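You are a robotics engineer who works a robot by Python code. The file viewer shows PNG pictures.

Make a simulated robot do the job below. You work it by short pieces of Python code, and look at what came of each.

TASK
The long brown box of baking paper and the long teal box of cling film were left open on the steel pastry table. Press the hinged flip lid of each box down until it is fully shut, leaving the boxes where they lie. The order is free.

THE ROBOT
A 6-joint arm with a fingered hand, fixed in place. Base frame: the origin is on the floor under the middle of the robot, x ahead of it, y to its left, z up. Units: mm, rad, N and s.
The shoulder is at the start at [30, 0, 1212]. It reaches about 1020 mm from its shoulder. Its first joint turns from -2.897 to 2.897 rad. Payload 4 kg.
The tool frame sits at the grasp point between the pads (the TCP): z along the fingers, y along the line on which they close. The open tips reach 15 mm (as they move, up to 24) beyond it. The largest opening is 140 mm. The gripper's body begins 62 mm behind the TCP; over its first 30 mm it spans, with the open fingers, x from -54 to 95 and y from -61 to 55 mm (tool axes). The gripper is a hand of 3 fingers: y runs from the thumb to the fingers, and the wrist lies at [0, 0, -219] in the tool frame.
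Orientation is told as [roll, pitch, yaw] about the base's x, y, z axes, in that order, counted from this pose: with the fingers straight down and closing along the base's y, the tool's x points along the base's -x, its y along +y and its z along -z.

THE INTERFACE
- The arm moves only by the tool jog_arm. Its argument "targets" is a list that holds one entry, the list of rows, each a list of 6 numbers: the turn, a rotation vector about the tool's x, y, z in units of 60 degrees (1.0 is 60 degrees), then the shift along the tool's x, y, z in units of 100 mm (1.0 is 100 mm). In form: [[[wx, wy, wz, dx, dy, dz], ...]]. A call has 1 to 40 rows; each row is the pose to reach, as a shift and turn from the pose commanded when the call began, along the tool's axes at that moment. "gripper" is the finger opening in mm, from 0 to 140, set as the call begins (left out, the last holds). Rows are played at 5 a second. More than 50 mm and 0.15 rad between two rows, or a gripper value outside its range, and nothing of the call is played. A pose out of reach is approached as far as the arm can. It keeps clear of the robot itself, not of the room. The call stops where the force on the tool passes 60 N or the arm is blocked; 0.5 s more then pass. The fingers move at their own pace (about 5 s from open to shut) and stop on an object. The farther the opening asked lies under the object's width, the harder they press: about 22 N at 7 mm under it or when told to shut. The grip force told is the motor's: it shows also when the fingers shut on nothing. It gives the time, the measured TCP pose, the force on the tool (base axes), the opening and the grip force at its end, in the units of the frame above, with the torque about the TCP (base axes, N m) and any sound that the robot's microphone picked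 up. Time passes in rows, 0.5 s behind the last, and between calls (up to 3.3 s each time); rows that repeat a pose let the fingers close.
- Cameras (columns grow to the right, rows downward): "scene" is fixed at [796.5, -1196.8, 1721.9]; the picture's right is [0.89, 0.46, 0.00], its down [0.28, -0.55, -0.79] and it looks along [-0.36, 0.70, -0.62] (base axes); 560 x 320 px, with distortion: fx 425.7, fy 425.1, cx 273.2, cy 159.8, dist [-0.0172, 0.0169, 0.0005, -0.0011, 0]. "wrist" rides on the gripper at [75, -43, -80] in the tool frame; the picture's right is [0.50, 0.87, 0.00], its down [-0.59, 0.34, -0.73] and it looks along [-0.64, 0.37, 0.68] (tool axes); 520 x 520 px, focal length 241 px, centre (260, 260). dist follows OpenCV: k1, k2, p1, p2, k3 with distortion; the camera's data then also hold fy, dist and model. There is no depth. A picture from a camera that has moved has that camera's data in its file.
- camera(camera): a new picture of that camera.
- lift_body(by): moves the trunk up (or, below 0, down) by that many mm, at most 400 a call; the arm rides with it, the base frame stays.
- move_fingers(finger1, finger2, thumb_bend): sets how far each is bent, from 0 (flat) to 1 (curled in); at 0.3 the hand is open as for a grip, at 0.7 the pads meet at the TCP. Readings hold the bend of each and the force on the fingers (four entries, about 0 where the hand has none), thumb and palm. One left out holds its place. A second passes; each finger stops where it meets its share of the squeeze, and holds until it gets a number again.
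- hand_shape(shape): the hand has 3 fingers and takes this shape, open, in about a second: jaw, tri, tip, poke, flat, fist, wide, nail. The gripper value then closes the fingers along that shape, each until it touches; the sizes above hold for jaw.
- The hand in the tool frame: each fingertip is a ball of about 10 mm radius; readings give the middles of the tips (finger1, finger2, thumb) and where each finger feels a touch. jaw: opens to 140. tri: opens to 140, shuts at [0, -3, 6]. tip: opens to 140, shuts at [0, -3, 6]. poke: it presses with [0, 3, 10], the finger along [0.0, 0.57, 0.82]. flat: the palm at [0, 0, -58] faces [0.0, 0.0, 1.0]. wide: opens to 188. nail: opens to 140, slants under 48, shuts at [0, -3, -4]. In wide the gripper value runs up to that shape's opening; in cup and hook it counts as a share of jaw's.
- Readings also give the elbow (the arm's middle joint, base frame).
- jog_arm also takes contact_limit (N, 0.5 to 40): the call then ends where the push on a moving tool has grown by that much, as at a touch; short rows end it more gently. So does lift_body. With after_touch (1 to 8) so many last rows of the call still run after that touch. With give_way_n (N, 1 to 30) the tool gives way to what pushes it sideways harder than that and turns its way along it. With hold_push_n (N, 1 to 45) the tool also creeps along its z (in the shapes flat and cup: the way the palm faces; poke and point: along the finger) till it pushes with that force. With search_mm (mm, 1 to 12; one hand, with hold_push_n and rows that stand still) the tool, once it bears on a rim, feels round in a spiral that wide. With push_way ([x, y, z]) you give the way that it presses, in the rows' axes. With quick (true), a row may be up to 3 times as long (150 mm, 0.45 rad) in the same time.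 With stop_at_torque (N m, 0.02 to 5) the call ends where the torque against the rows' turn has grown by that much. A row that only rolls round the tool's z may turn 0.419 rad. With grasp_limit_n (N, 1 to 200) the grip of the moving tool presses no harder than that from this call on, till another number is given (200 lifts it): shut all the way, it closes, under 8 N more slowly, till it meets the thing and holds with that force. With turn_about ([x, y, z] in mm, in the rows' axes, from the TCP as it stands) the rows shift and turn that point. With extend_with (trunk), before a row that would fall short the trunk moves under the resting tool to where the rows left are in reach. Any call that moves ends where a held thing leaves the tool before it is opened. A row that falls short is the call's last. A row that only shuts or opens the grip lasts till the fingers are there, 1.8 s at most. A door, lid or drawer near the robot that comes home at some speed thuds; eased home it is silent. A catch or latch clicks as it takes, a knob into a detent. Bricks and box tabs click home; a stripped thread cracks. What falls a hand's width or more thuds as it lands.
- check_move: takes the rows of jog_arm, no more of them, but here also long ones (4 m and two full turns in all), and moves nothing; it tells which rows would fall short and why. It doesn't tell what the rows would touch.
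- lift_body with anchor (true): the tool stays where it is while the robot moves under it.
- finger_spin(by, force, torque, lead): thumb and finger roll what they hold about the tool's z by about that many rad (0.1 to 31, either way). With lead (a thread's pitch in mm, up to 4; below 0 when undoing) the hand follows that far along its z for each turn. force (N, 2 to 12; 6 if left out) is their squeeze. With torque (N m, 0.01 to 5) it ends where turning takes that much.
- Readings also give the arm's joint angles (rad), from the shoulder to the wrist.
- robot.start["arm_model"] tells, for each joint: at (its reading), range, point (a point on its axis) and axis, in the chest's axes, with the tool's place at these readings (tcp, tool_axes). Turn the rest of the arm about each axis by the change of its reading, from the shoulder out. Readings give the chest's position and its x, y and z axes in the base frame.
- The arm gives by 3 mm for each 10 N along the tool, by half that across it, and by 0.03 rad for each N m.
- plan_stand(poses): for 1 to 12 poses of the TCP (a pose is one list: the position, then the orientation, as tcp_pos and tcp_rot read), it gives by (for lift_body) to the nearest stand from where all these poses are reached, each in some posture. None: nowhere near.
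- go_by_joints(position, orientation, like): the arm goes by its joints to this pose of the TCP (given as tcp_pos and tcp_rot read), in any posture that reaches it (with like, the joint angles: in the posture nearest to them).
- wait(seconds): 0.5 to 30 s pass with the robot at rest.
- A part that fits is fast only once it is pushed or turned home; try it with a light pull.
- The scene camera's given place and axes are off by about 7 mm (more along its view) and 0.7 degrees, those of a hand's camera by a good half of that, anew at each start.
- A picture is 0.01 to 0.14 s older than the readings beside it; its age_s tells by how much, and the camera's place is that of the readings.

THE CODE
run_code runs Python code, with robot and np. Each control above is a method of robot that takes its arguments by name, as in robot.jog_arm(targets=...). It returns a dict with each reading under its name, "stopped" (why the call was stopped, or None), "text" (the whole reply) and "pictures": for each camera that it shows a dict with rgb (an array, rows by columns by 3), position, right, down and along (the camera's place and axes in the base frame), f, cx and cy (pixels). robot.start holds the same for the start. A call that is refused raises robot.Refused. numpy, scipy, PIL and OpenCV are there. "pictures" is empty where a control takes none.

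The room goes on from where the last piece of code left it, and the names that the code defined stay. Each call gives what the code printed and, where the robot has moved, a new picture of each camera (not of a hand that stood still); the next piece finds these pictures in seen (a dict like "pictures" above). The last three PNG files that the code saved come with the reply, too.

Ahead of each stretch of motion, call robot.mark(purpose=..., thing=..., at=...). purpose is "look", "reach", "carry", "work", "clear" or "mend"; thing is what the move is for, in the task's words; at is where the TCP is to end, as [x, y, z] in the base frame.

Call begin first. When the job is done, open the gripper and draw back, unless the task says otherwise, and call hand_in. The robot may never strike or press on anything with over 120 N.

Request:
begin()

```text
The code runs in /workdir/runs/start0.
clock: 0.0
tcp_pos: [103.2, -459.5, 1188.9]
tcp_rot: [0.0, -0.002, 0.0]
wrist_force: [0.1, 0.2, -0.1]
torque: [0.05, -0.01, 0.01]
gripper_width: 139.9
finger_force: 0.1
shape: jaw
bend: [0.3, 0.3, 0.3]
finger forces: [0.1, 0.1, 0.0, 0.1, 0.0, 0.0]
fingertips: [[69.7, 40.0, 6.0], [-70.1, 39.6, 5.6], [0.3, -80.2, 5.4]]
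joint angles: [1.412, 0.194, 0.0, 2.068, 0.0, 1.571, -2.983]
elbow: [40.5, -67.8, 1569.6]
trunk travel left (down, up): [-211.0, 379.0]
chest position: [0.6, -0.3, 1212.0]
chest axes: [[1.0, 0.0002, -0.0001], [-0.0002, 1.0, 0.0001], [0.0001, -0.0001, 1.0]]
at 0 s; pictures: scene, wrist
```

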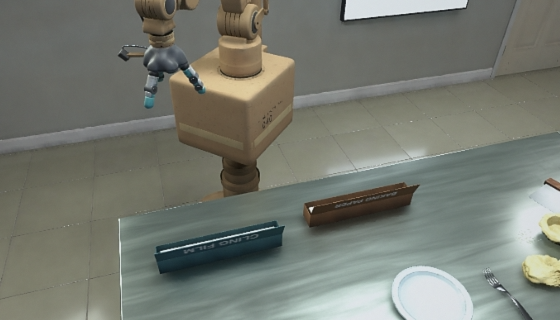

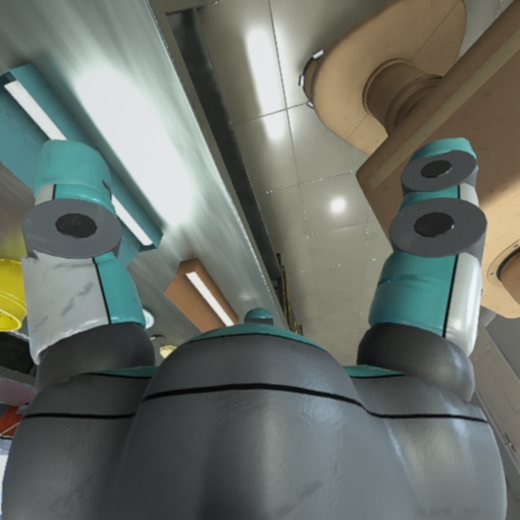

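```python
from PIL import Image
import cv2
st=robot.start
print({k:v for k,v in st.items() if k not in('pictures','text')})
for n,p in st['pictures'].items():
    print(n,{k:v for k,v in p.items() if k!='rgb'})
im=Image.fromarray(st['pictures']['scene']['rgb'])
im.resize((1680,960),Image.LANCZOS).save('s0.png')
im.crop((140,200,300,290)).resize((1440,810),Image.BICUBIC).save('s1.png')
im.crop((285,160,445,250)).resize((1440,810),Image.BICUBIC).save('s2.png')
```

```text
{'stopped': None, 'clock': 0.0, 'tcp_pos': [103.2, -459.5, 1188.9], 'tcp_rot': [0.0, -0.002, 0.0], 'wrist_force': [0.1, 0.2, -0.1], 'torque': [0.05, -0.01, 0.01], 'gripper_width': 139.9, 'finger_force': 0.1, 'shape': 'jaw', 'bend': [0.3, 0.3, 0.3], 'finger forces': [0.1, 0.1, 0.0, 0.1, 0.0, 0.0], 'fingertips': [[69.7, 40.0, 6.0], [-70.1, 39.6, 5.6], [0.3, -80.2, 5.4]], 'joint angles': [1.412, 0.194, 0.0, 2.068, 0.0, 1.571, -2.983], 'elbow': [40.5, -67.8, 1569.6], 'trunk travel left (down, up)': [-211.0, 379.0], 'chest position': [0.6, -0.3, 1212.0], 'chest axes': [[1.0, 0.0002, -0.0001], [-0.0002, 1.0, 0.0001], [0.0001, -0.0001, 1.0]], 'arm_model': {'at': [1.41249, 0.19391, 0.0, 2.06804, 0.0, 1.5708, -2.98347], 'range': [[-2.86234, 2.86234], [-0.90757, 1.46608], [0.0, 0.0], [0.48869, 2.9147], [-2.86234, 2.86234], [-2.00713, 2.00713], [-3.00197, 3.00197]], 'point': [[29.9, 0.1, -165.4], [29.9, 0.1, 0.2], [33.2, -20.7, 107.4], [41.0, -69.1, 357.4], [87.5, -360.8, 197.2], [103.3, -459.5, 197.2], [103.3, -459.5, 132.2]], 'axis': [[0.0001, -0.0001, -1.0], [0.0, 0.0, 0.0], [0.0, 0.0, 0.0], [0.0, 0.0, 0.0], [0.1576, -0.9875, 0.0001], [0.9875, 0.1576, 0.0], [0.0, -0.0002, -1.0]], 'slides': [False, False, False, False, False, False, False], 'tcp': [103.3, -459.6, -21.8], 'tool_axes': [[-1.0, -0.0001, 0.0], [-0.0001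, 1.0, -0.0002], [0.0, -0.0002, -1.0]]}}
scene {'position': array([  796.5, -1196.8,  1721.9]), 'right': array([0.8888, 0.4582, 0.    ]), 'down': array([ 0.2837, -0.5503, -0.7853]), 'along': array([-0.3598,  0.698 , -0.6192]), 'f': 425.7, 'cx': 273.2, 'cy': 159.8, 'fy': 425.1, 'dist': array([-0.0172,  0.0169,  0.0005, -0.0011,  0.    ]), 'model': 'radial', 'age_s': 0.046}
wrist {'position': array([  27.9, -504.1, 1270. ]), 'right': array([-4.993e-01,  8.665e-01,  2.000e-04]), 'down': array([0.5877, 0.3386, 0.7348]), 'along': array([ 0.6366,  0.367 , -0.6783]), 'f': 240.6, 'cx': 260.0, 'cy': 260.0, 'age_s': 0.031}
at 0 s; pictures: s0.png, s1.png, s2.png
```

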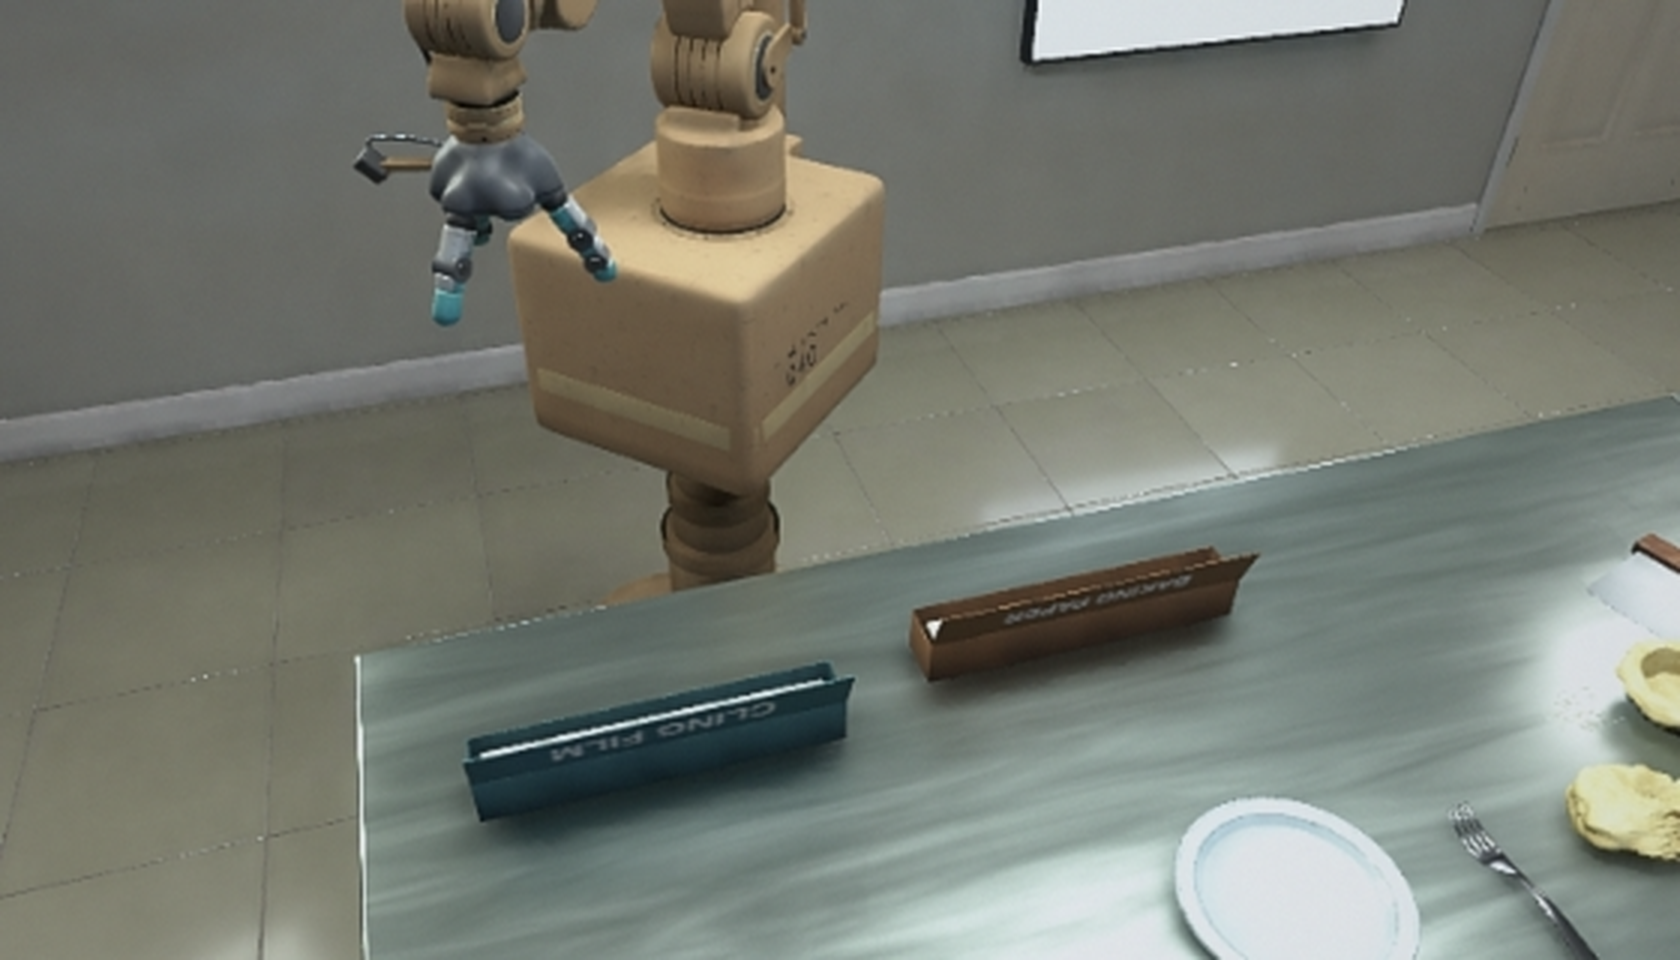

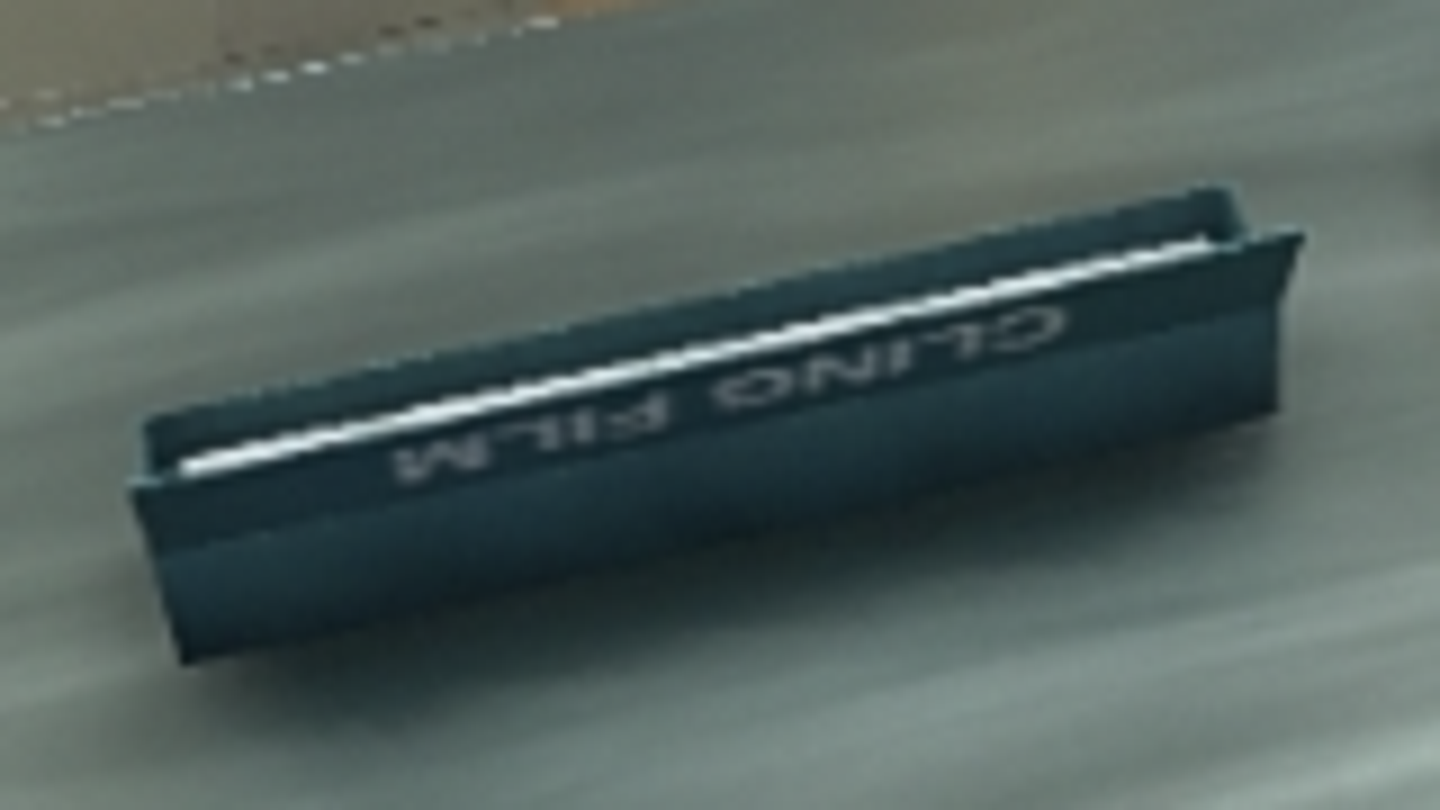

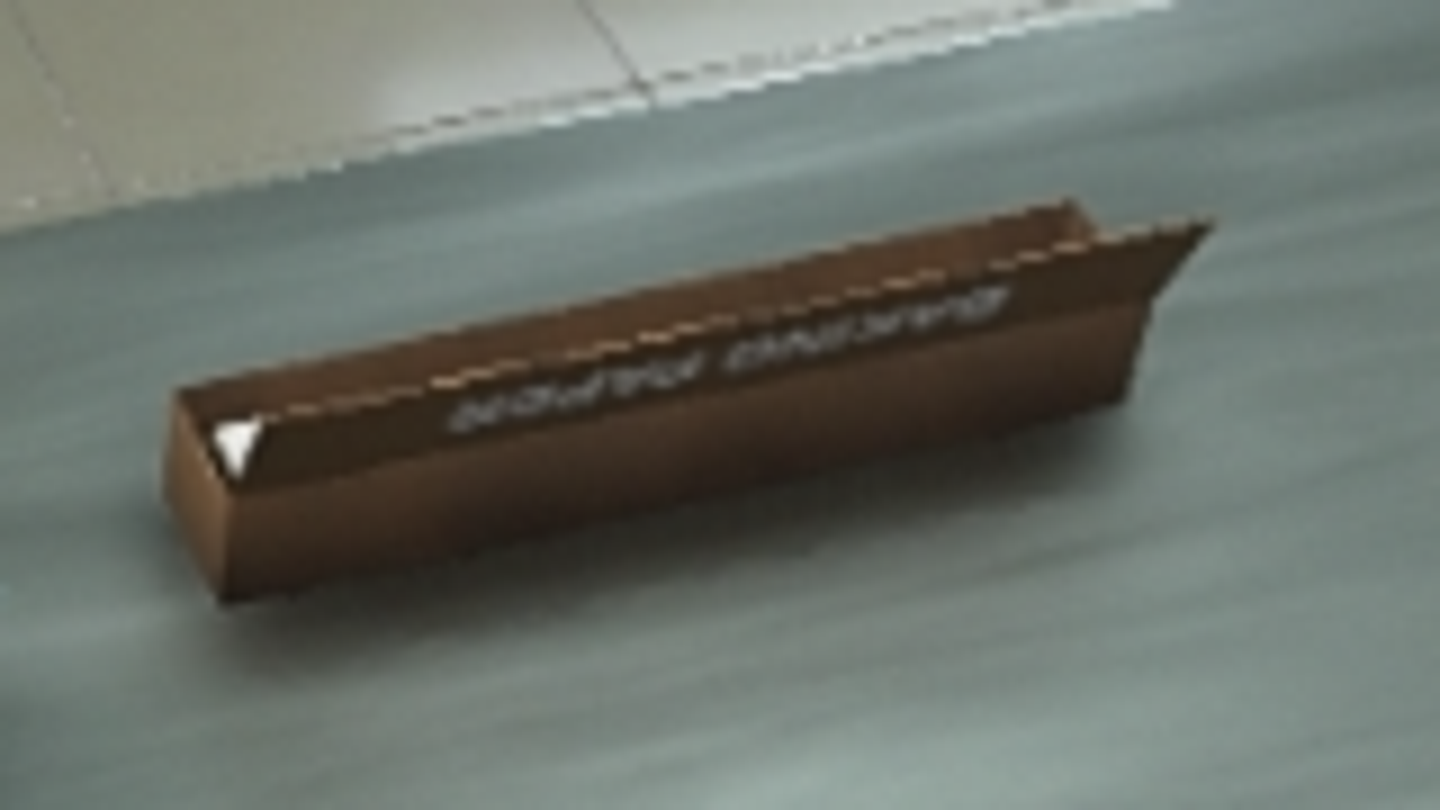

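```python
def grab(c,n=6):
    ps=[robot.camera(camera=c)['pictures'][c] for _ in range(n)]
    p=dict(ps[0]); p['rgb']=np.mean([q['rgb'].astype(float) for q in ps],0).round().astype(np.uint8); return p
S0=grab('scene'); W0=grab('wrist')
def crop(p,box,s,name,gam=1.0):
    a=(255*(p['rgb']/255.)**gam).astype(np.uint8)
    Image.fromarray(a).crop(box).resize(((box[2]-box[0])*s,(box[3]-box[1])*s),Image.BICUBIC).save(name)
crop(W0,(0,40,260,360),4,'w0.png',0.8)
crop(W0,(100,200,260,360),8,'w1.png',0.8)
crop(W0,(0,40,120,200),8,'w2.png',0.8)
```

```text
at 0 s; pictures: w0.png, w1.png, w2.png
```

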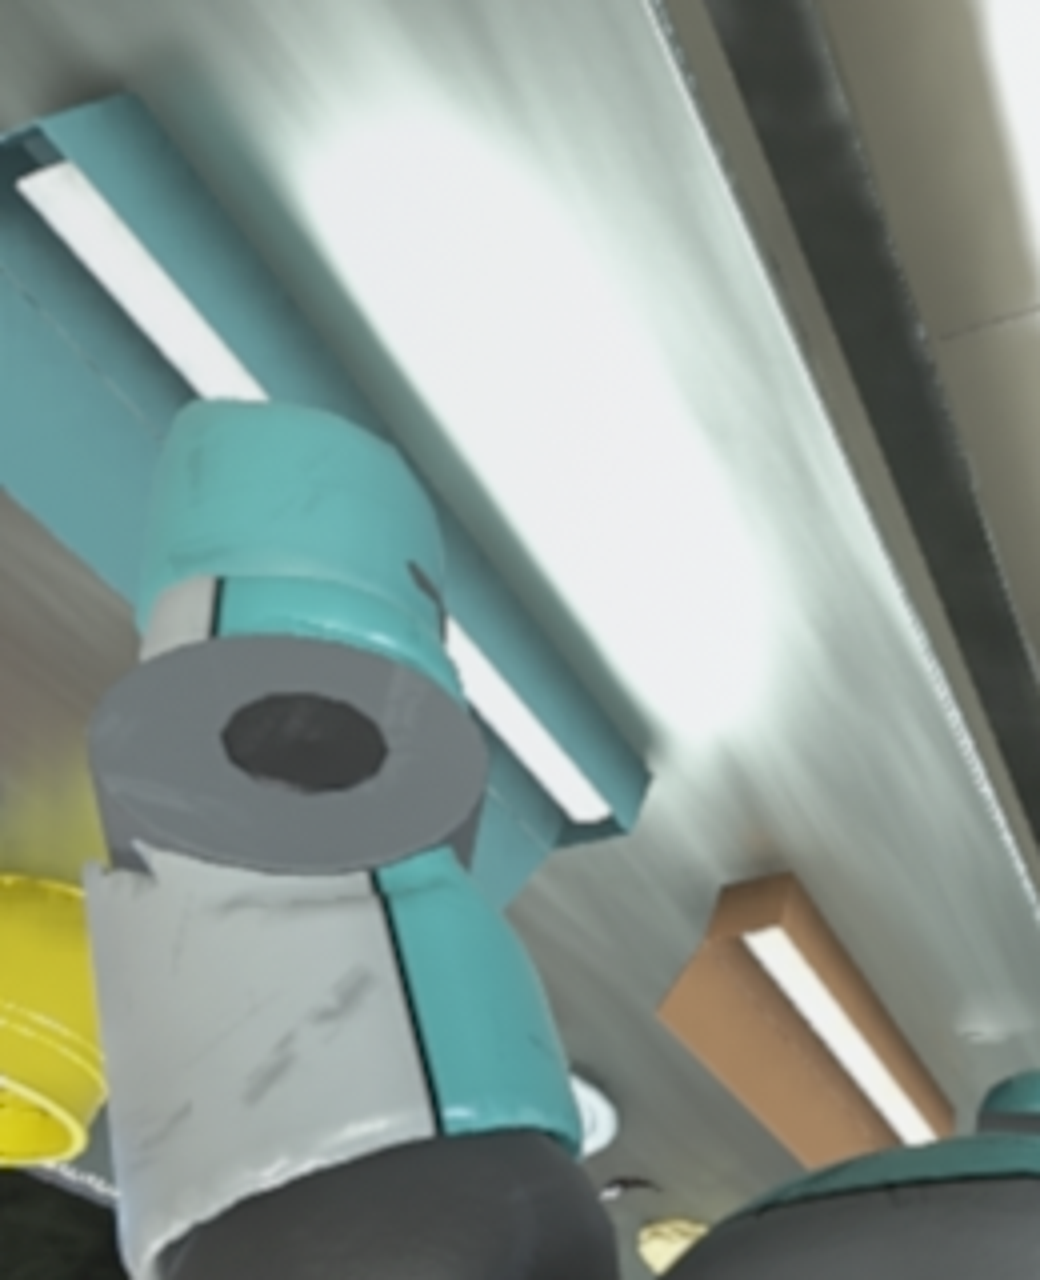

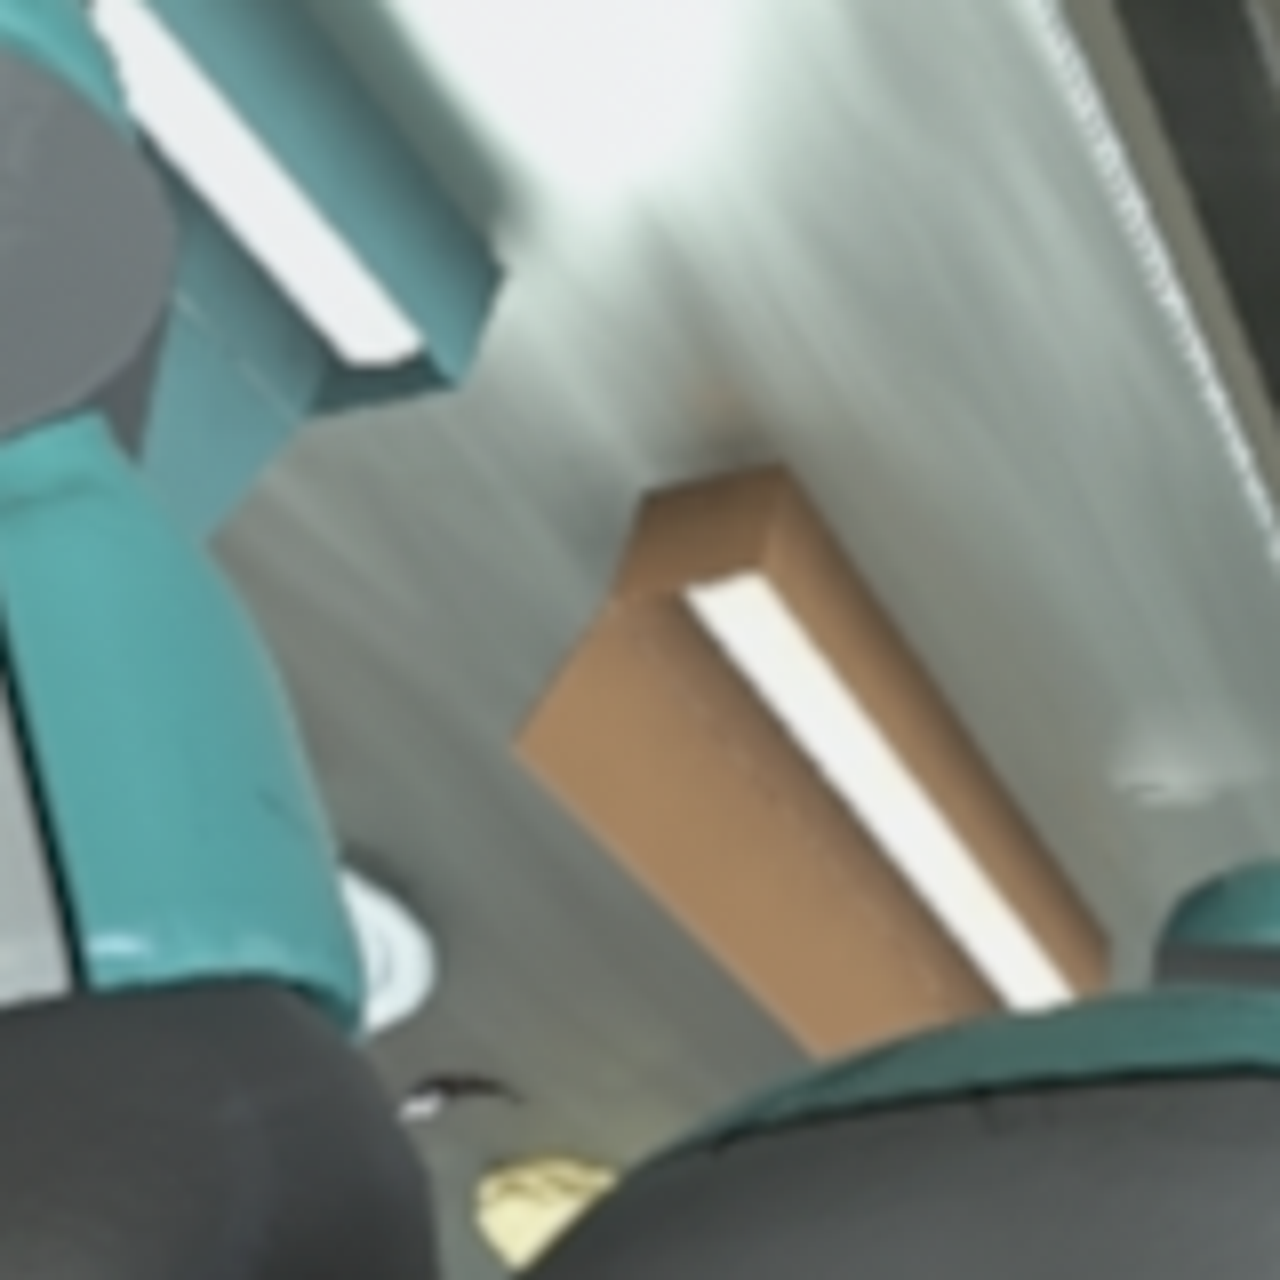

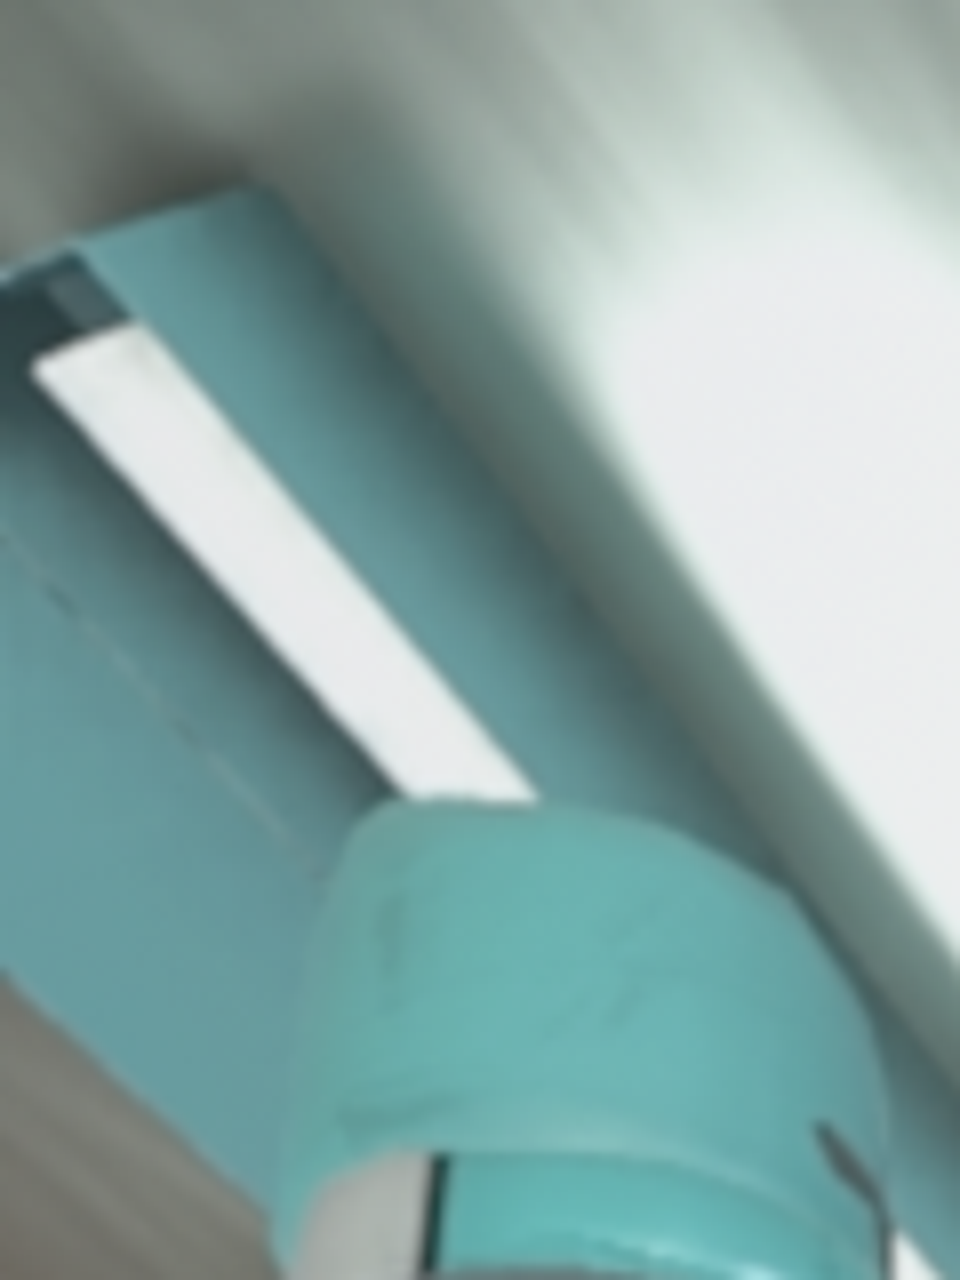

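```python
from scipy.optimize import least_squares
from scipy.spatial.transform import Rotation as Rot
def proj(p,X,d=None):
    X=np.atleast_2d(X).astype(float)
    R=np.array([p['right'],p['down'],p['along']]); pos=np.array(p['position'],float)
    c=(X-pos)@R.T
    if d is not None: c=Rot.from_rotvec(d[:3]).apply(c-d[3:])
    x=c[:,0]/c[:,2]; y=c[:,1]/c[:,2]
    if 'dist' in p:
        k1,k2,p1,p2,k3=p['dist']; r2=x*x+y*y; f=1+k1*r2+k2*r2**2
        x,y=x*f+2*p1*x*y+p2*(r2+2*x*x), y*f+p1*(r2+2*y*y)+2*p2*x*y
    return np.c_[p['f']*x+p['cx'],p.get('fy',p['f'])*y+p['cy']]
def boxpts(b,zt):
    hx,hy,yaw,L,W,H,ang,LL=b
    u=np.array([np.cos(yaw),np.sin(yaw),0]); n=np.array([np.sin(yaw),-np.cos(yaw),0]); z=np.array([0,0,1.])
    h=np.array([hx,hy,zt+H]); o={}
    for s,k in((-1,'l'),(1,'r')):
        e=h+s*L/2*u
        o['h'+k]=e; o['bb'+k]=e-H*z; o['ft'+k]=e-W*n; o['fb'+k]=e-W*n-H*z
        o['t'+k]=e+LL*(-np.cos(ang)*n+np.sin(ang)*z)
    return o
def C(o,s,d): return {k:np.array(o)+np.array(v)/s for k,v in d.items()}
obs=[('s',S0,0,C((140,200),9,dict(ftl=(143,420),ftr=(1225,185),tl=(130,485),tr=(1305,232),hl=(157,560),hr=(1280,305),bbl=(183,665),bbr=(1278,410)))),
('s',S0,1,C((285,160),9,dict(ftl=(175,390),ftr=(1072,200),tl=(265,418),tr=(1217,218),hl=(235,495),hr=(1150,298),bbl=(222,605),bbr=(1125,402),fbl=(163,495)))),
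('w',W0,0,C((100,200),8,dict(ftr=(458,388),fbr=(505,268),hr=(305,420)))),
('w',W0,0,C((0,40),8,dict(ftl=(78,245),fbl=(258,182)))),
('w',W0,1,C((100,200),8,dict(fbl=(783,462),bbl=(642,495),hl=(610,600),tl=(512,748),ftl=(762,568),fbr=(1110,940))))]
def res(x):
    zt=x[0]; B=[boxpts(x[1:9],zt),boxpts(x[9:17],zt)]; D={'s':x[17:23],'w':x[23:29]}; r=[]
    for c,p,i,d in obs:
        for k,v in d.items(): r+=list((proj(p,B[i][k],D[c])[0]-v)/0.5)
    r+=list(D['s'][:3]/0.008)+list(D['s'][3:]/np.array([5,5,8]))+list(D['w'][:3]/0.005)+list(D['w'][3:]/3)
    return np.array(r)
x0=np.r_[850,350,-650,0.7,300,50,50,2,50,550,-350,0.7,300,50,50,2,50,np.zeros(12)]
sol=least_squares(res,x0,x_scale='jac'); x=sol.x
np.set_printoptions(precision=3,suppress=True,linewidth=150)
sd=np.sqrt(np.diag(np.linalg.inv(sol.jac.T@sol.jac)))
print(x[0],x[1:9],x[9:17],x[17:],sep='\n'); print(sd); print(sol.fun)
```

```text
867.2047115288003
[ 368.969 -654.908    0.788  308.06    47.785   44.16     1.92    52.808]
[ 623.175 -344.553    0.785  307.105   48.679   43.865    1.914   52.709]
[-0.001  0.008  0.015 -1.978  2.19  -0.435  0.007  0.    -0.005  0.502  0.927  0.147]
[5.453 3.751 3.617 0.005 2.633 1.064 0.914 0.044 5.302 5.377 4.766 0.005 3.015 0.991 1.031 0.02  1.27  0.005 0.004 0.004 4.28  4.301 7.533 0.004
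 0.004 0.004 2.964 2.882 2.838]
[-0.397  0.573  0.875  0.04   0.212  0.801 -0.182 -0.869 -0.043 -0.219 -0.054 -0.085  0.112 -0.318 -0.296 -0.277 -0.186 -0.096 -0.218  0.148 -0.12
  0.524  0.207 -0.379 -0.834  1.277  0.402  0.285  0.055 -0.331 -0.453 -0.355  0.836 -0.725  0.34  -0.854 -0.158  1.081 -0.857 -0.318 -0.851 -0.835
  1.25   0.853  0.512  0.111  0.105 -1.085  0.024  0.082  0.217  0.149 -0.582  1.112 -0.024 -0.047 -0.087  0.995  1.839 -0.396  0.438 -0.054  1.354
  0.005 -1.037  0.167  0.309  0.049]
at 0 s; pictures: none, as the robot has not moved
```

```python
R0=np.diag([-1.,1,-1])
def Rof(rpy): return Rot.from_euler('xyz',rpy).as_matrix()@R0
cmd={'p':np.array(st['tcp_pos']),'R':Rof(st['tcp_rot'])}
def rows_of(poses):
    return [list(Rot.from_matrix(cmd['R'].T@R).as_rotvec()/(np.pi/3))+list(cmd['R'].T@(np.array(p)-cmd['p'])/100) for p,R in poses]
def play(poses,**k):
    r=robot.jog_arm(targets=[[[float(v) for v in row] for row in rows_of(poses)]],**k)
    if r['stopped'] or 'hold_push_n' in k: cmd['p']=np.array(r['tcp_pos']); cmd['R']=Rof(r['tcp_rot'])
    else: cmd['p']=np.array(poses[-1][0],float); cmd['R']=poses[-1][1]
    print(r['text']); return r
def slerp(Ra,Rb,s): return Ra@Rot.from_rotvec(s*Rot.from_matrix(Ra.T@Rb).as_rotvec()).as_matrix()
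def ease(N): t=np.arange(1,N+1)/N; return t*t*(3-2*t)
Rw=Rof([0,0,np.radians(-15)])
goal=np.array([369,-655,1030.])
poses=[(cmd['p']+s*(goal-cmd['p']),slerp(cmd['R'],Rw,s)) for s in ease(13)]
print(robot.check_move(targets=[rows_of(poses)])['text'])
print(robot.plan_stand(poses=[[369,-655,950,0,0,-0.262],[312,-598,920,0,0,-0.262],[623,-344,950,0,0,-0.262],[566,-288,920,0,0,-0.262]])['text'])
```

```text
every row is in reach
fingertips at the last pose, as now bent (base frame): [[312.0, -598.0, 1024.0], [447.0, -635.0, 1024.0], [348.0, -732.0, 1024.0]]
by: 0.0
at 0 s; pictures: scene, wrist
```

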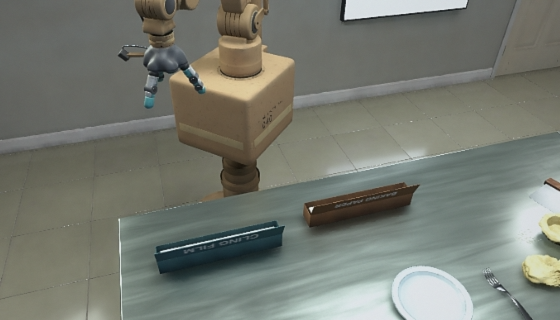

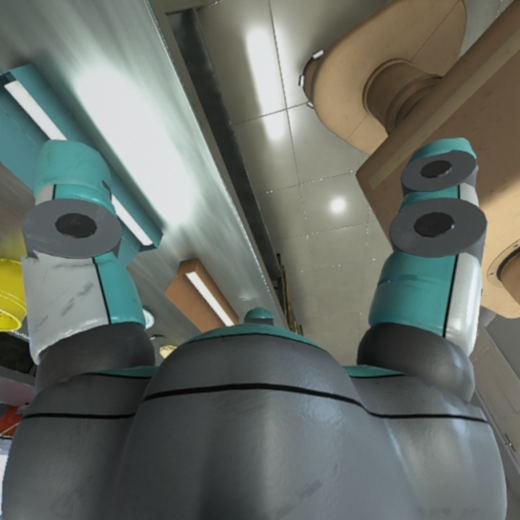

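```python
goal=np.array([369,-655,1015.])
poses=[(cmd['p']+s*(goal-cmd['p']),slerp(cmd['R'],Rw,s)) for s in ease(13)]
robot.mark(purpose='reach',thing='flip lid of the teal box of cling film',at=goal.tolist())
r=play(poses)
```

```text
clock: 3.1
tcp_pos: [368.8, -653.6, 1014.6]
tcp_rot: [0.0, 0.004, -0.257]
wrist_force: [0.1, 0.5, -0.3]
torque: [0.01, 0.0, 0.01]
gripper_width: 139.9
finger_force: 0.1
shape: jaw
bend: [0.3, 0.3, 0.3]
finger forces: [0.0, 0.1, 0.1, 0.0, 0.0, 0.0]
fingertips: [[69.7, 40.0, 6.0], [-70.1, 39.6, 5.6], [0.3, -80.2, 5.4]]
joint angles: [1.091, 1.126, 0.0, 1.981, -0.005, 1.574, -2.405]
elbow: [179.1, -292.1, 1371.5]
joints allow a turn about the tool's z of: [5.411, -0.524]
trunk travel left (down, up): [-211.0, 379.0]
chest position: [0.7, -0.4, 1212.0]
chest axes: [[1.0, 0.0, -0.0002], [0.0, 1.0, 0.0002], [0.0002, -0.0002, 1.0]]
at 3 s; pictures: scene, wrist
```

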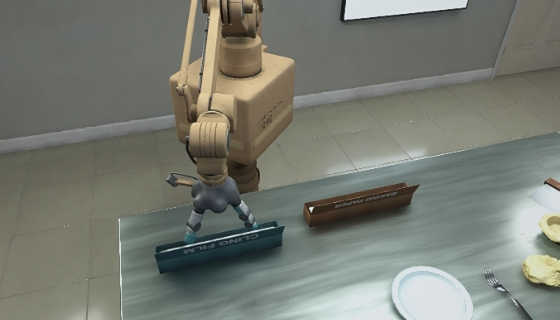

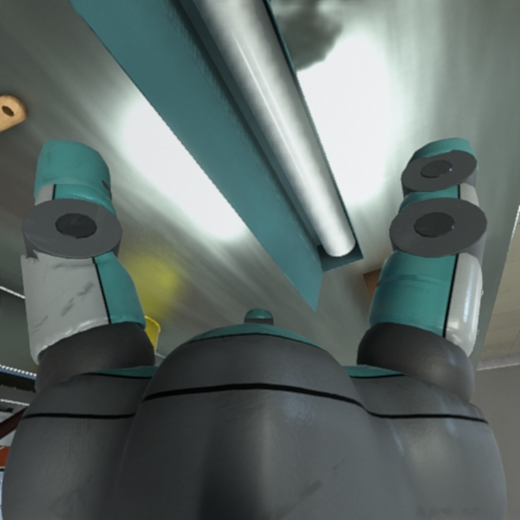

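```python
S1=grab('scene'); W1=grab('wrist')
E=[('hl','hr'),('tl','tr'),('ftl','ftr'),('hl','tl'),('hr','tr'),('hl','ftl'),('hr','ftr'),('ftr','fbr'),('ftl','fbl'),('fbl','fbr')]
def overlay(p,x,d,name,s=2):
    a=cv2.resize((255*(p['rgb']/255.)**0.7).astype(np.uint8),None,fx=s,fy=s,interpolation=cv2.INTER_CUBIC)
    for b in (x[1:9],x[9:17]):
        B=boxpts(b,x[0])
        for i,j in E:
            P=B[i]+np.linspace(0,1,40)[:,None]*(B[j]-B[i])
            P=P[(P-p['position'])@p['along']>10]
            if len(P):
                for q in proj(p,P,d)*s: cv2.circle(a,(int(q[0]),int(q[1])),1,(255,0,0),-1)
    Image.fromarray(a).save(name)
overlay(W1,x,x[23:29],'o1.png')
crop(W1,(270,200,400,330),8,'o2.png',0.7)
crop(S1,(140,160,300,290),8,'o3.png',0.7)
```

```text
at 3 s; pictures: o1.png, o2.png, o3.png
```

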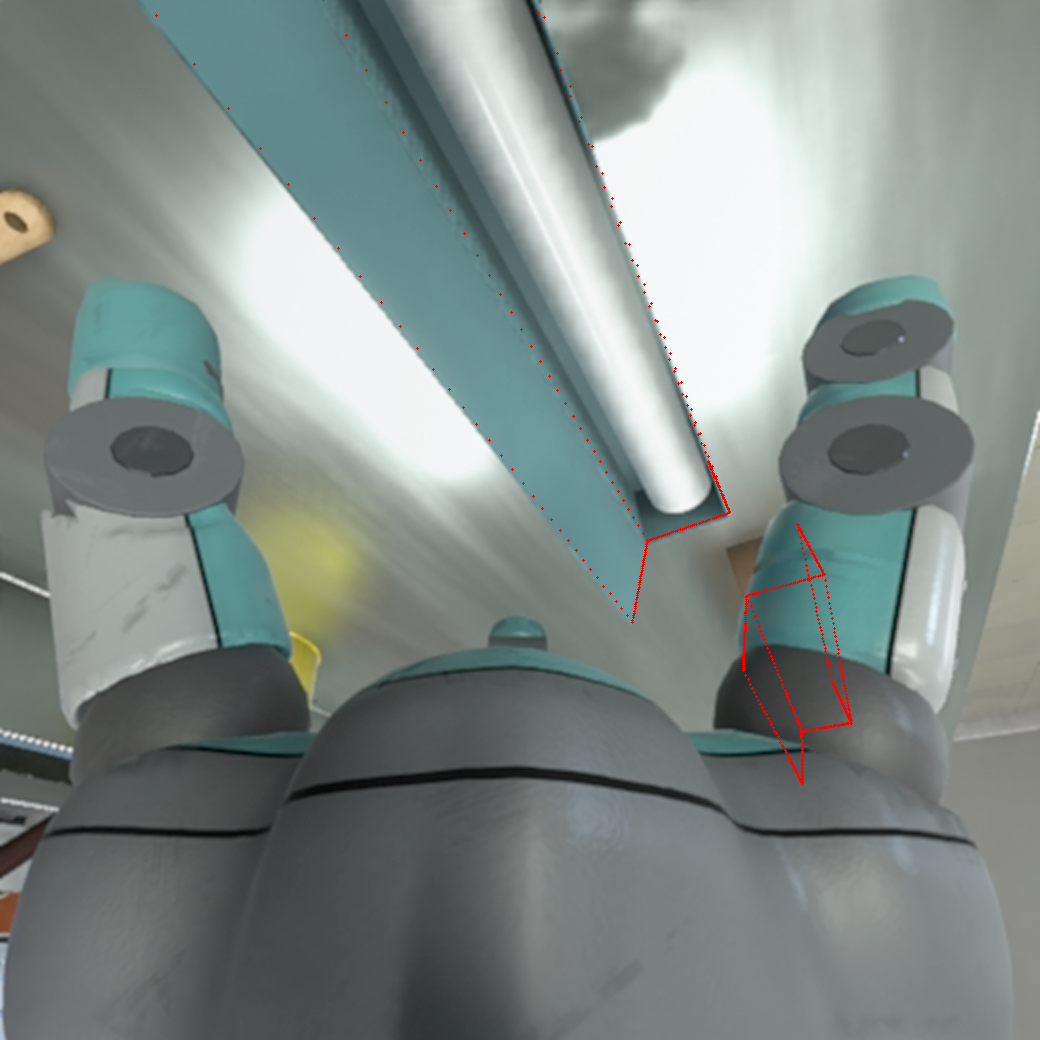

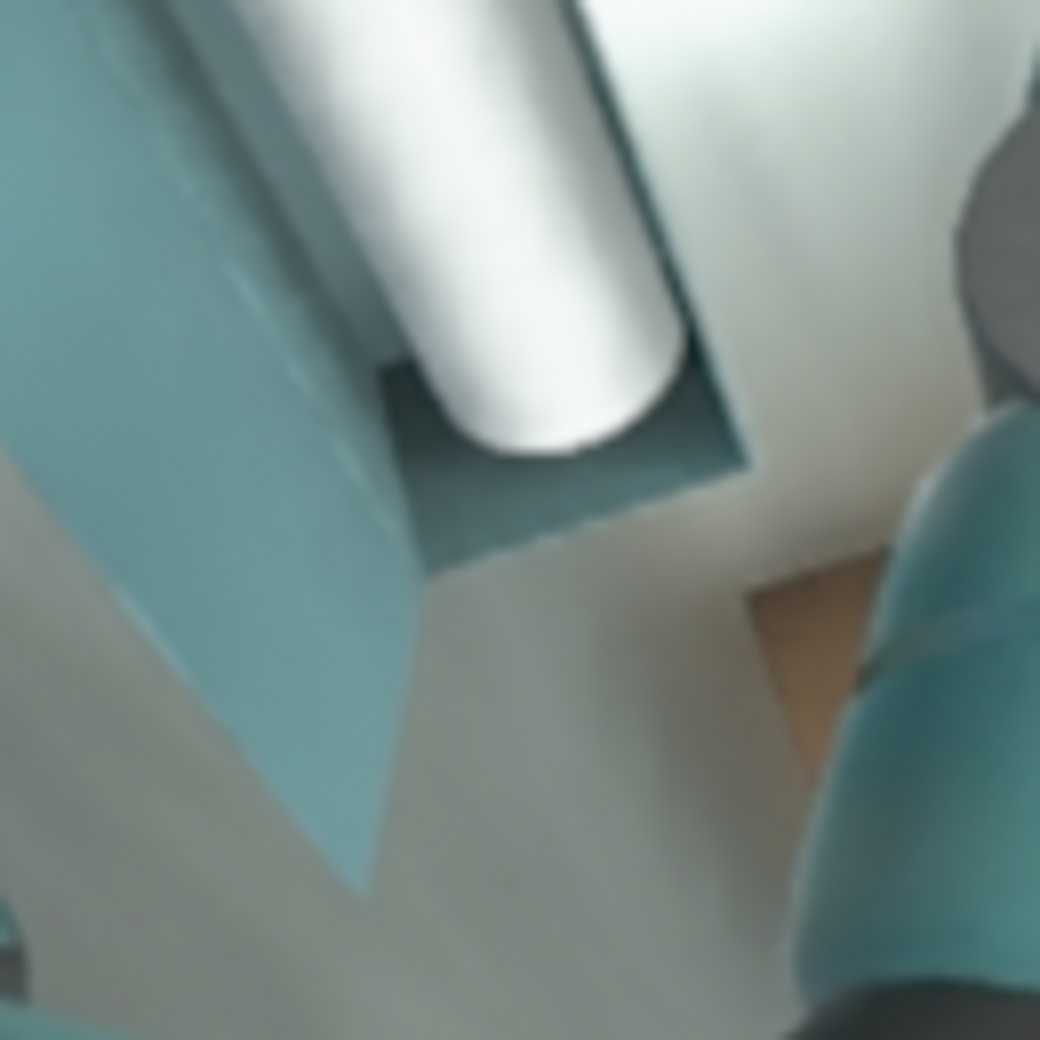

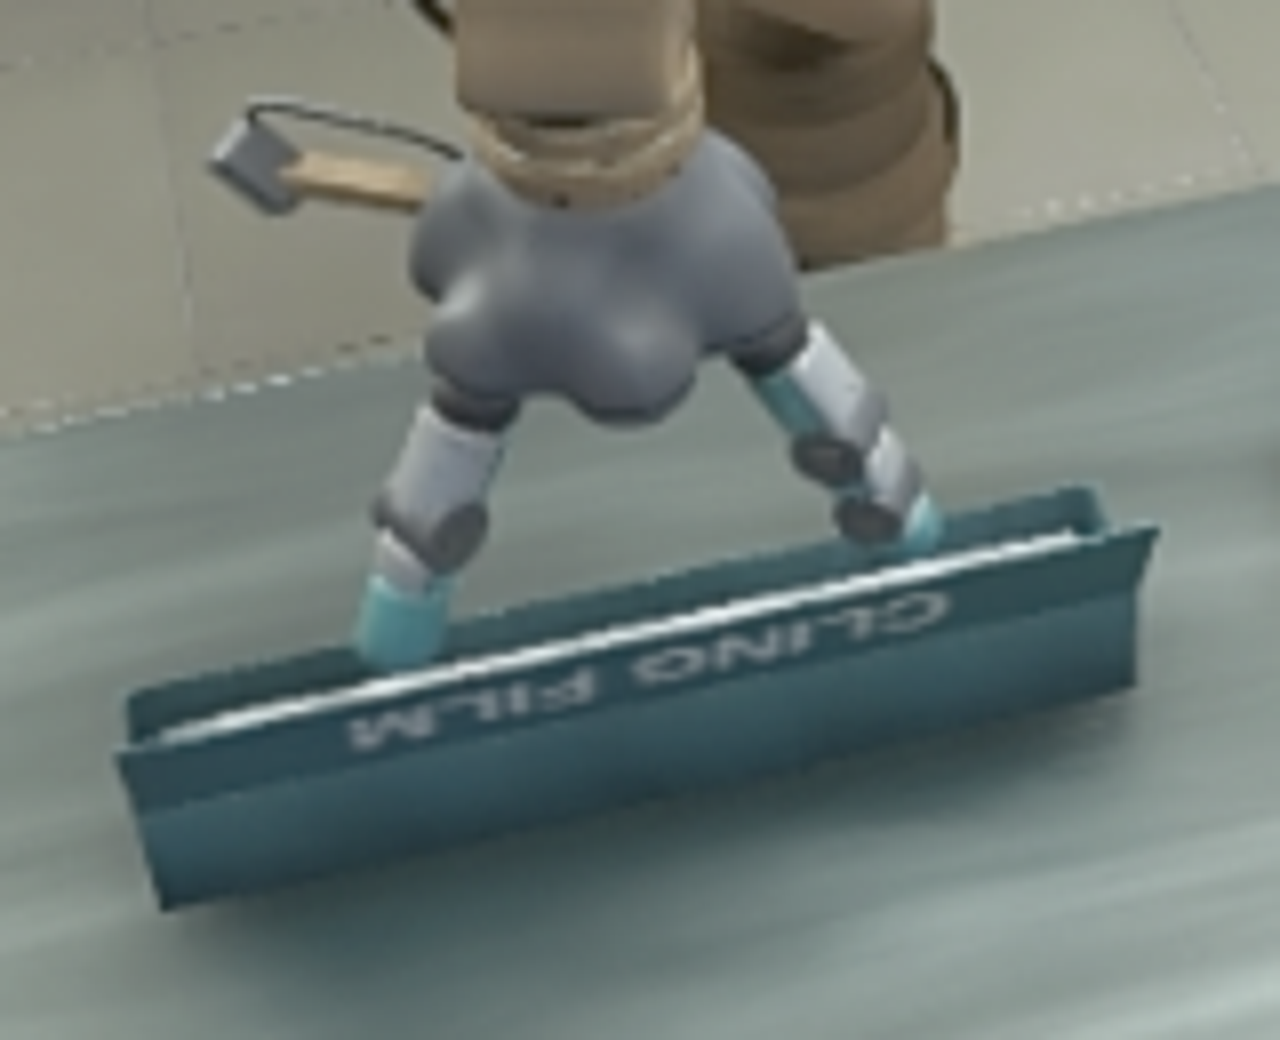

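```python
obs+= [('w',W1,0,C((270,200),8,dict(tr=(362,900),hr=(425,585),ftr=(752,468)))),('w',W1,1,C((270,200),8,dict(bbl=(743,595))))]
lines=[(W1,0,'tl','tr',(70,0)),(W1,0,'tl','tr',(245,225)),(W1,0,'ftl','ftr',(270,0))]
def res2(x):
    r=list(res(x)); B=[boxpts(x[1:9],x[0]),boxpts(x[9:17],x[0])]
    for p,i,a,b,q in lines:
        A,Bb=proj(p,[0.6*B[i][a]+0.4*B[i][b],B[i][b]],x[23:29]); t=(Bb-A)/np.linalg.norm(Bb-A); e=np.array(q)-A
        r.append((t[0]*e[1]-t[1]*e[0])/0.7)
    return np.array(r)
sol=least_squares(res2,x,x_scale='jac'); x=sol.x
sd=np.sqrt(np.diag(np.linalg.inv(sol.jac.T@sol.jac)))
print(x[0],x[1:9],x[9:17],x[17:],sep='\n'); print(sd); print(sol.fun)
```

```text
867.925093663911
[ 370.939 -653.964    0.782  309.185   48.189   44.62     1.926   52.45 ]
[ 627.136 -342.798    0.783  308.856   49.187   43.707    1.912   52.806]
[-0.002  0.005  0.012 -1.871  2.274 -5.318  0.012 -0.001 -0.003  0.508  0.086 -0.138]
[3.232 3.237 2.938 0.004 1.084 0.633 0.706 0.012 0.719 4.071 4.443 0.005 2.003 0.822 0.9   0.019 1.197 0.004 0.004 0.003 4.229 4.154 4.026 0.002
 0.004 0.002 2.738 2.695 2.795]
[-0.424  0.184  0.95   0.014  0.207  0.897 -0.103 -0.406 -0.129 -0.488  0.026  0.008  0.057 -0.386 -0.225  0.009 -0.338 -0.016 -0.286 -0.003 -0.16
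  0.622  0.238 -0.532 -0.845  1.475  0.501  0.218  0.059 -0.276 -0.298 -0.572  0.7   -0.79   0.119 -0.151 -0.325  1.38  -1.464  0.137 -0.64  -0.808
  1.798  0.235  0.543  0.249 -0.164 -1.057 -0.17   0.03   0.183  0.094 -0.484  1.179 -0.491 -0.495 -0.147  0.456 -0.128 -1.511  0.715  0.42   0.427
  0.353 -0.243  0.631  1.562 -0.374  0.455 -0.665  2.431 -0.204 -0.68   0.169  0.029 -0.046 -0.517  1.426 -0.678]
at 3 s; pictures: none, as the robot has not moved
```

```python
def tcp_for(b,a,h):
    hx,hy,yaw,L,W,H,ang,LL=b; n=np.array([np.sin(yaw),-np.cos(yaw),0])
    return np.array([hx,hy,x[0]+H+h+5.5])+(a-40)*n
def arc(th):
    t=np.radians(th); s=36+5*th/90; r=12
    return (-s*np.cos(t)+r*np.sin(t), s*np.sin(t)+r*np.cos(t))
bt=x[1:9].copy()
pts=[(40,90),(41,74),(41,57),(39,45),(35,40)]
robot.mark(purpose='reach',thing='flip lid of the teal box of cling film',at=tcp_for(bt,*pts[-1]).tolist())
r=play([(tcp_for(bt,*q),Rw) for q in pts])
if not r['stopped'] and np.linalg.norm(r['wrist_force'])<2:
    pts=[(a,40.5) for a in (31,26.5,22,17)]+[arc(t) for t in np.linspace(90,54,7)]
    robot.mark(purpose='work',thing='flip lid of the teal box of cling film',at=tcp_for(bt,*pts[-1]).tolist())
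    r=play([(tcp_for(bt,*q),Rw) for q in pts],contact_limit=5)
```

```text
clock: 4.5
tcp_pos: [367.4, -651.3, 957.5]
tcp_rot: [-0.002, 0.004, -0.257]
wrist_force: [0.4, -0.6, -0.6]
torque: [-0.02, -0.01, 0.0]
gripper_width: 139.9
finger_force: 0.1
shape: jaw
bend: [0.3, 0.3, 0.3]
finger forces: [0.0, 0.0, 0.0, 0.0, 0.0, 0.0]
fingertips: [[69.7, 40.0, 6.0], [-70.1, 39.6, 5.6], [0.3, -80.2, 5.4]]
joint angles: [1.093, 1.208, 0.0, 2.08, -0.003, 1.573, -2.405]
elbow: [186.5, -303.4, 1341.8]
joints allow a turn about the tool's z of: [5.411, -0.524]
trunk travel left (down, up): [-211.0, 379.0]
chest position: [0.6, -0.4, 1212.0]
chest axes: [[1.0, 0.0, -0.0001], [0.0, 1.0, 0.0002], [0.0001, -0.0002, 1.0]]
clock: 7.1
tcp_pos: [333.7, -617.6, 956.8]
tcp_rot: [-0.002, 0.004, -0.257]
wrist_force: [-0.4, 0.1, -0.7]
torque: [0.03, -0.03, 0.02]
gripper_width: 139.9
finger_force: 0.0
shape: jaw
bend: [0.3, 0.3, 0.3]
finger forces: [0.1, 0.0, 0.0, 0.0, 0.1, 0.0]
fingertips: [[69.7, 40.0, 6.0], [-70.1, 39.6, 5.6], [0.3, -80.2, 5.4]]
joint angles: [1.112, 1.086, 0.0, 2.231, -0.003, 1.573, -2.426]
elbow: [174.1, -290.9, 1381.9]
joints allow a turn about the tool's z of: [5.411, -0.524]
trunk travel left (down, up): [-211.0, 379.0]
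chest position: [0.6, -0.4, 1212.0]
chest axes: [[1.0, 0.0, -0.0001], [0.0, 1.0, 0.0002], [0.0001, -0.0002, 1.0]]
at 7 s; pictures: scene, wrist
```

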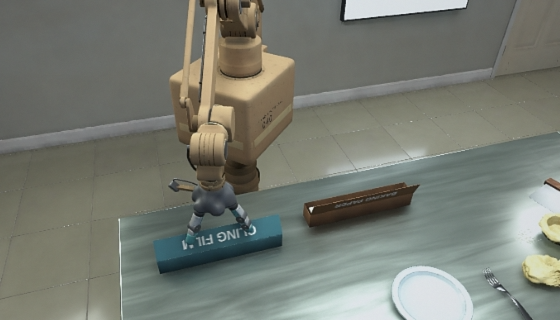

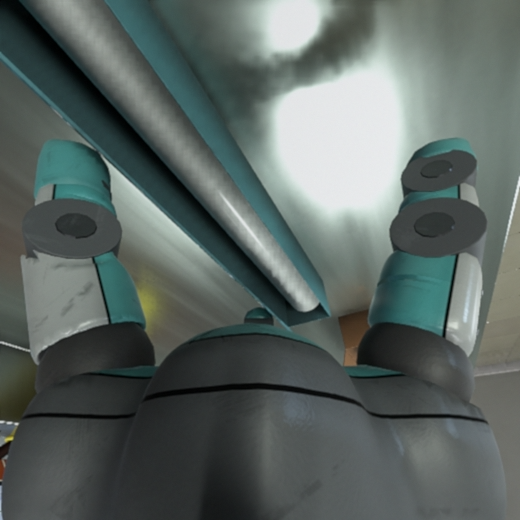

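```python
S2=grab('scene',3); W2=grab('wrist',3)
xx=x.copy(); xx[7]=np.radians(54)
overlay(W2,xx,x[23:29],'o1.png')
crop(S2,(140,160,300,290),8,'o3.png',0.7)
```

```text
at 7 s; pictures: o1.png, o3.png
```

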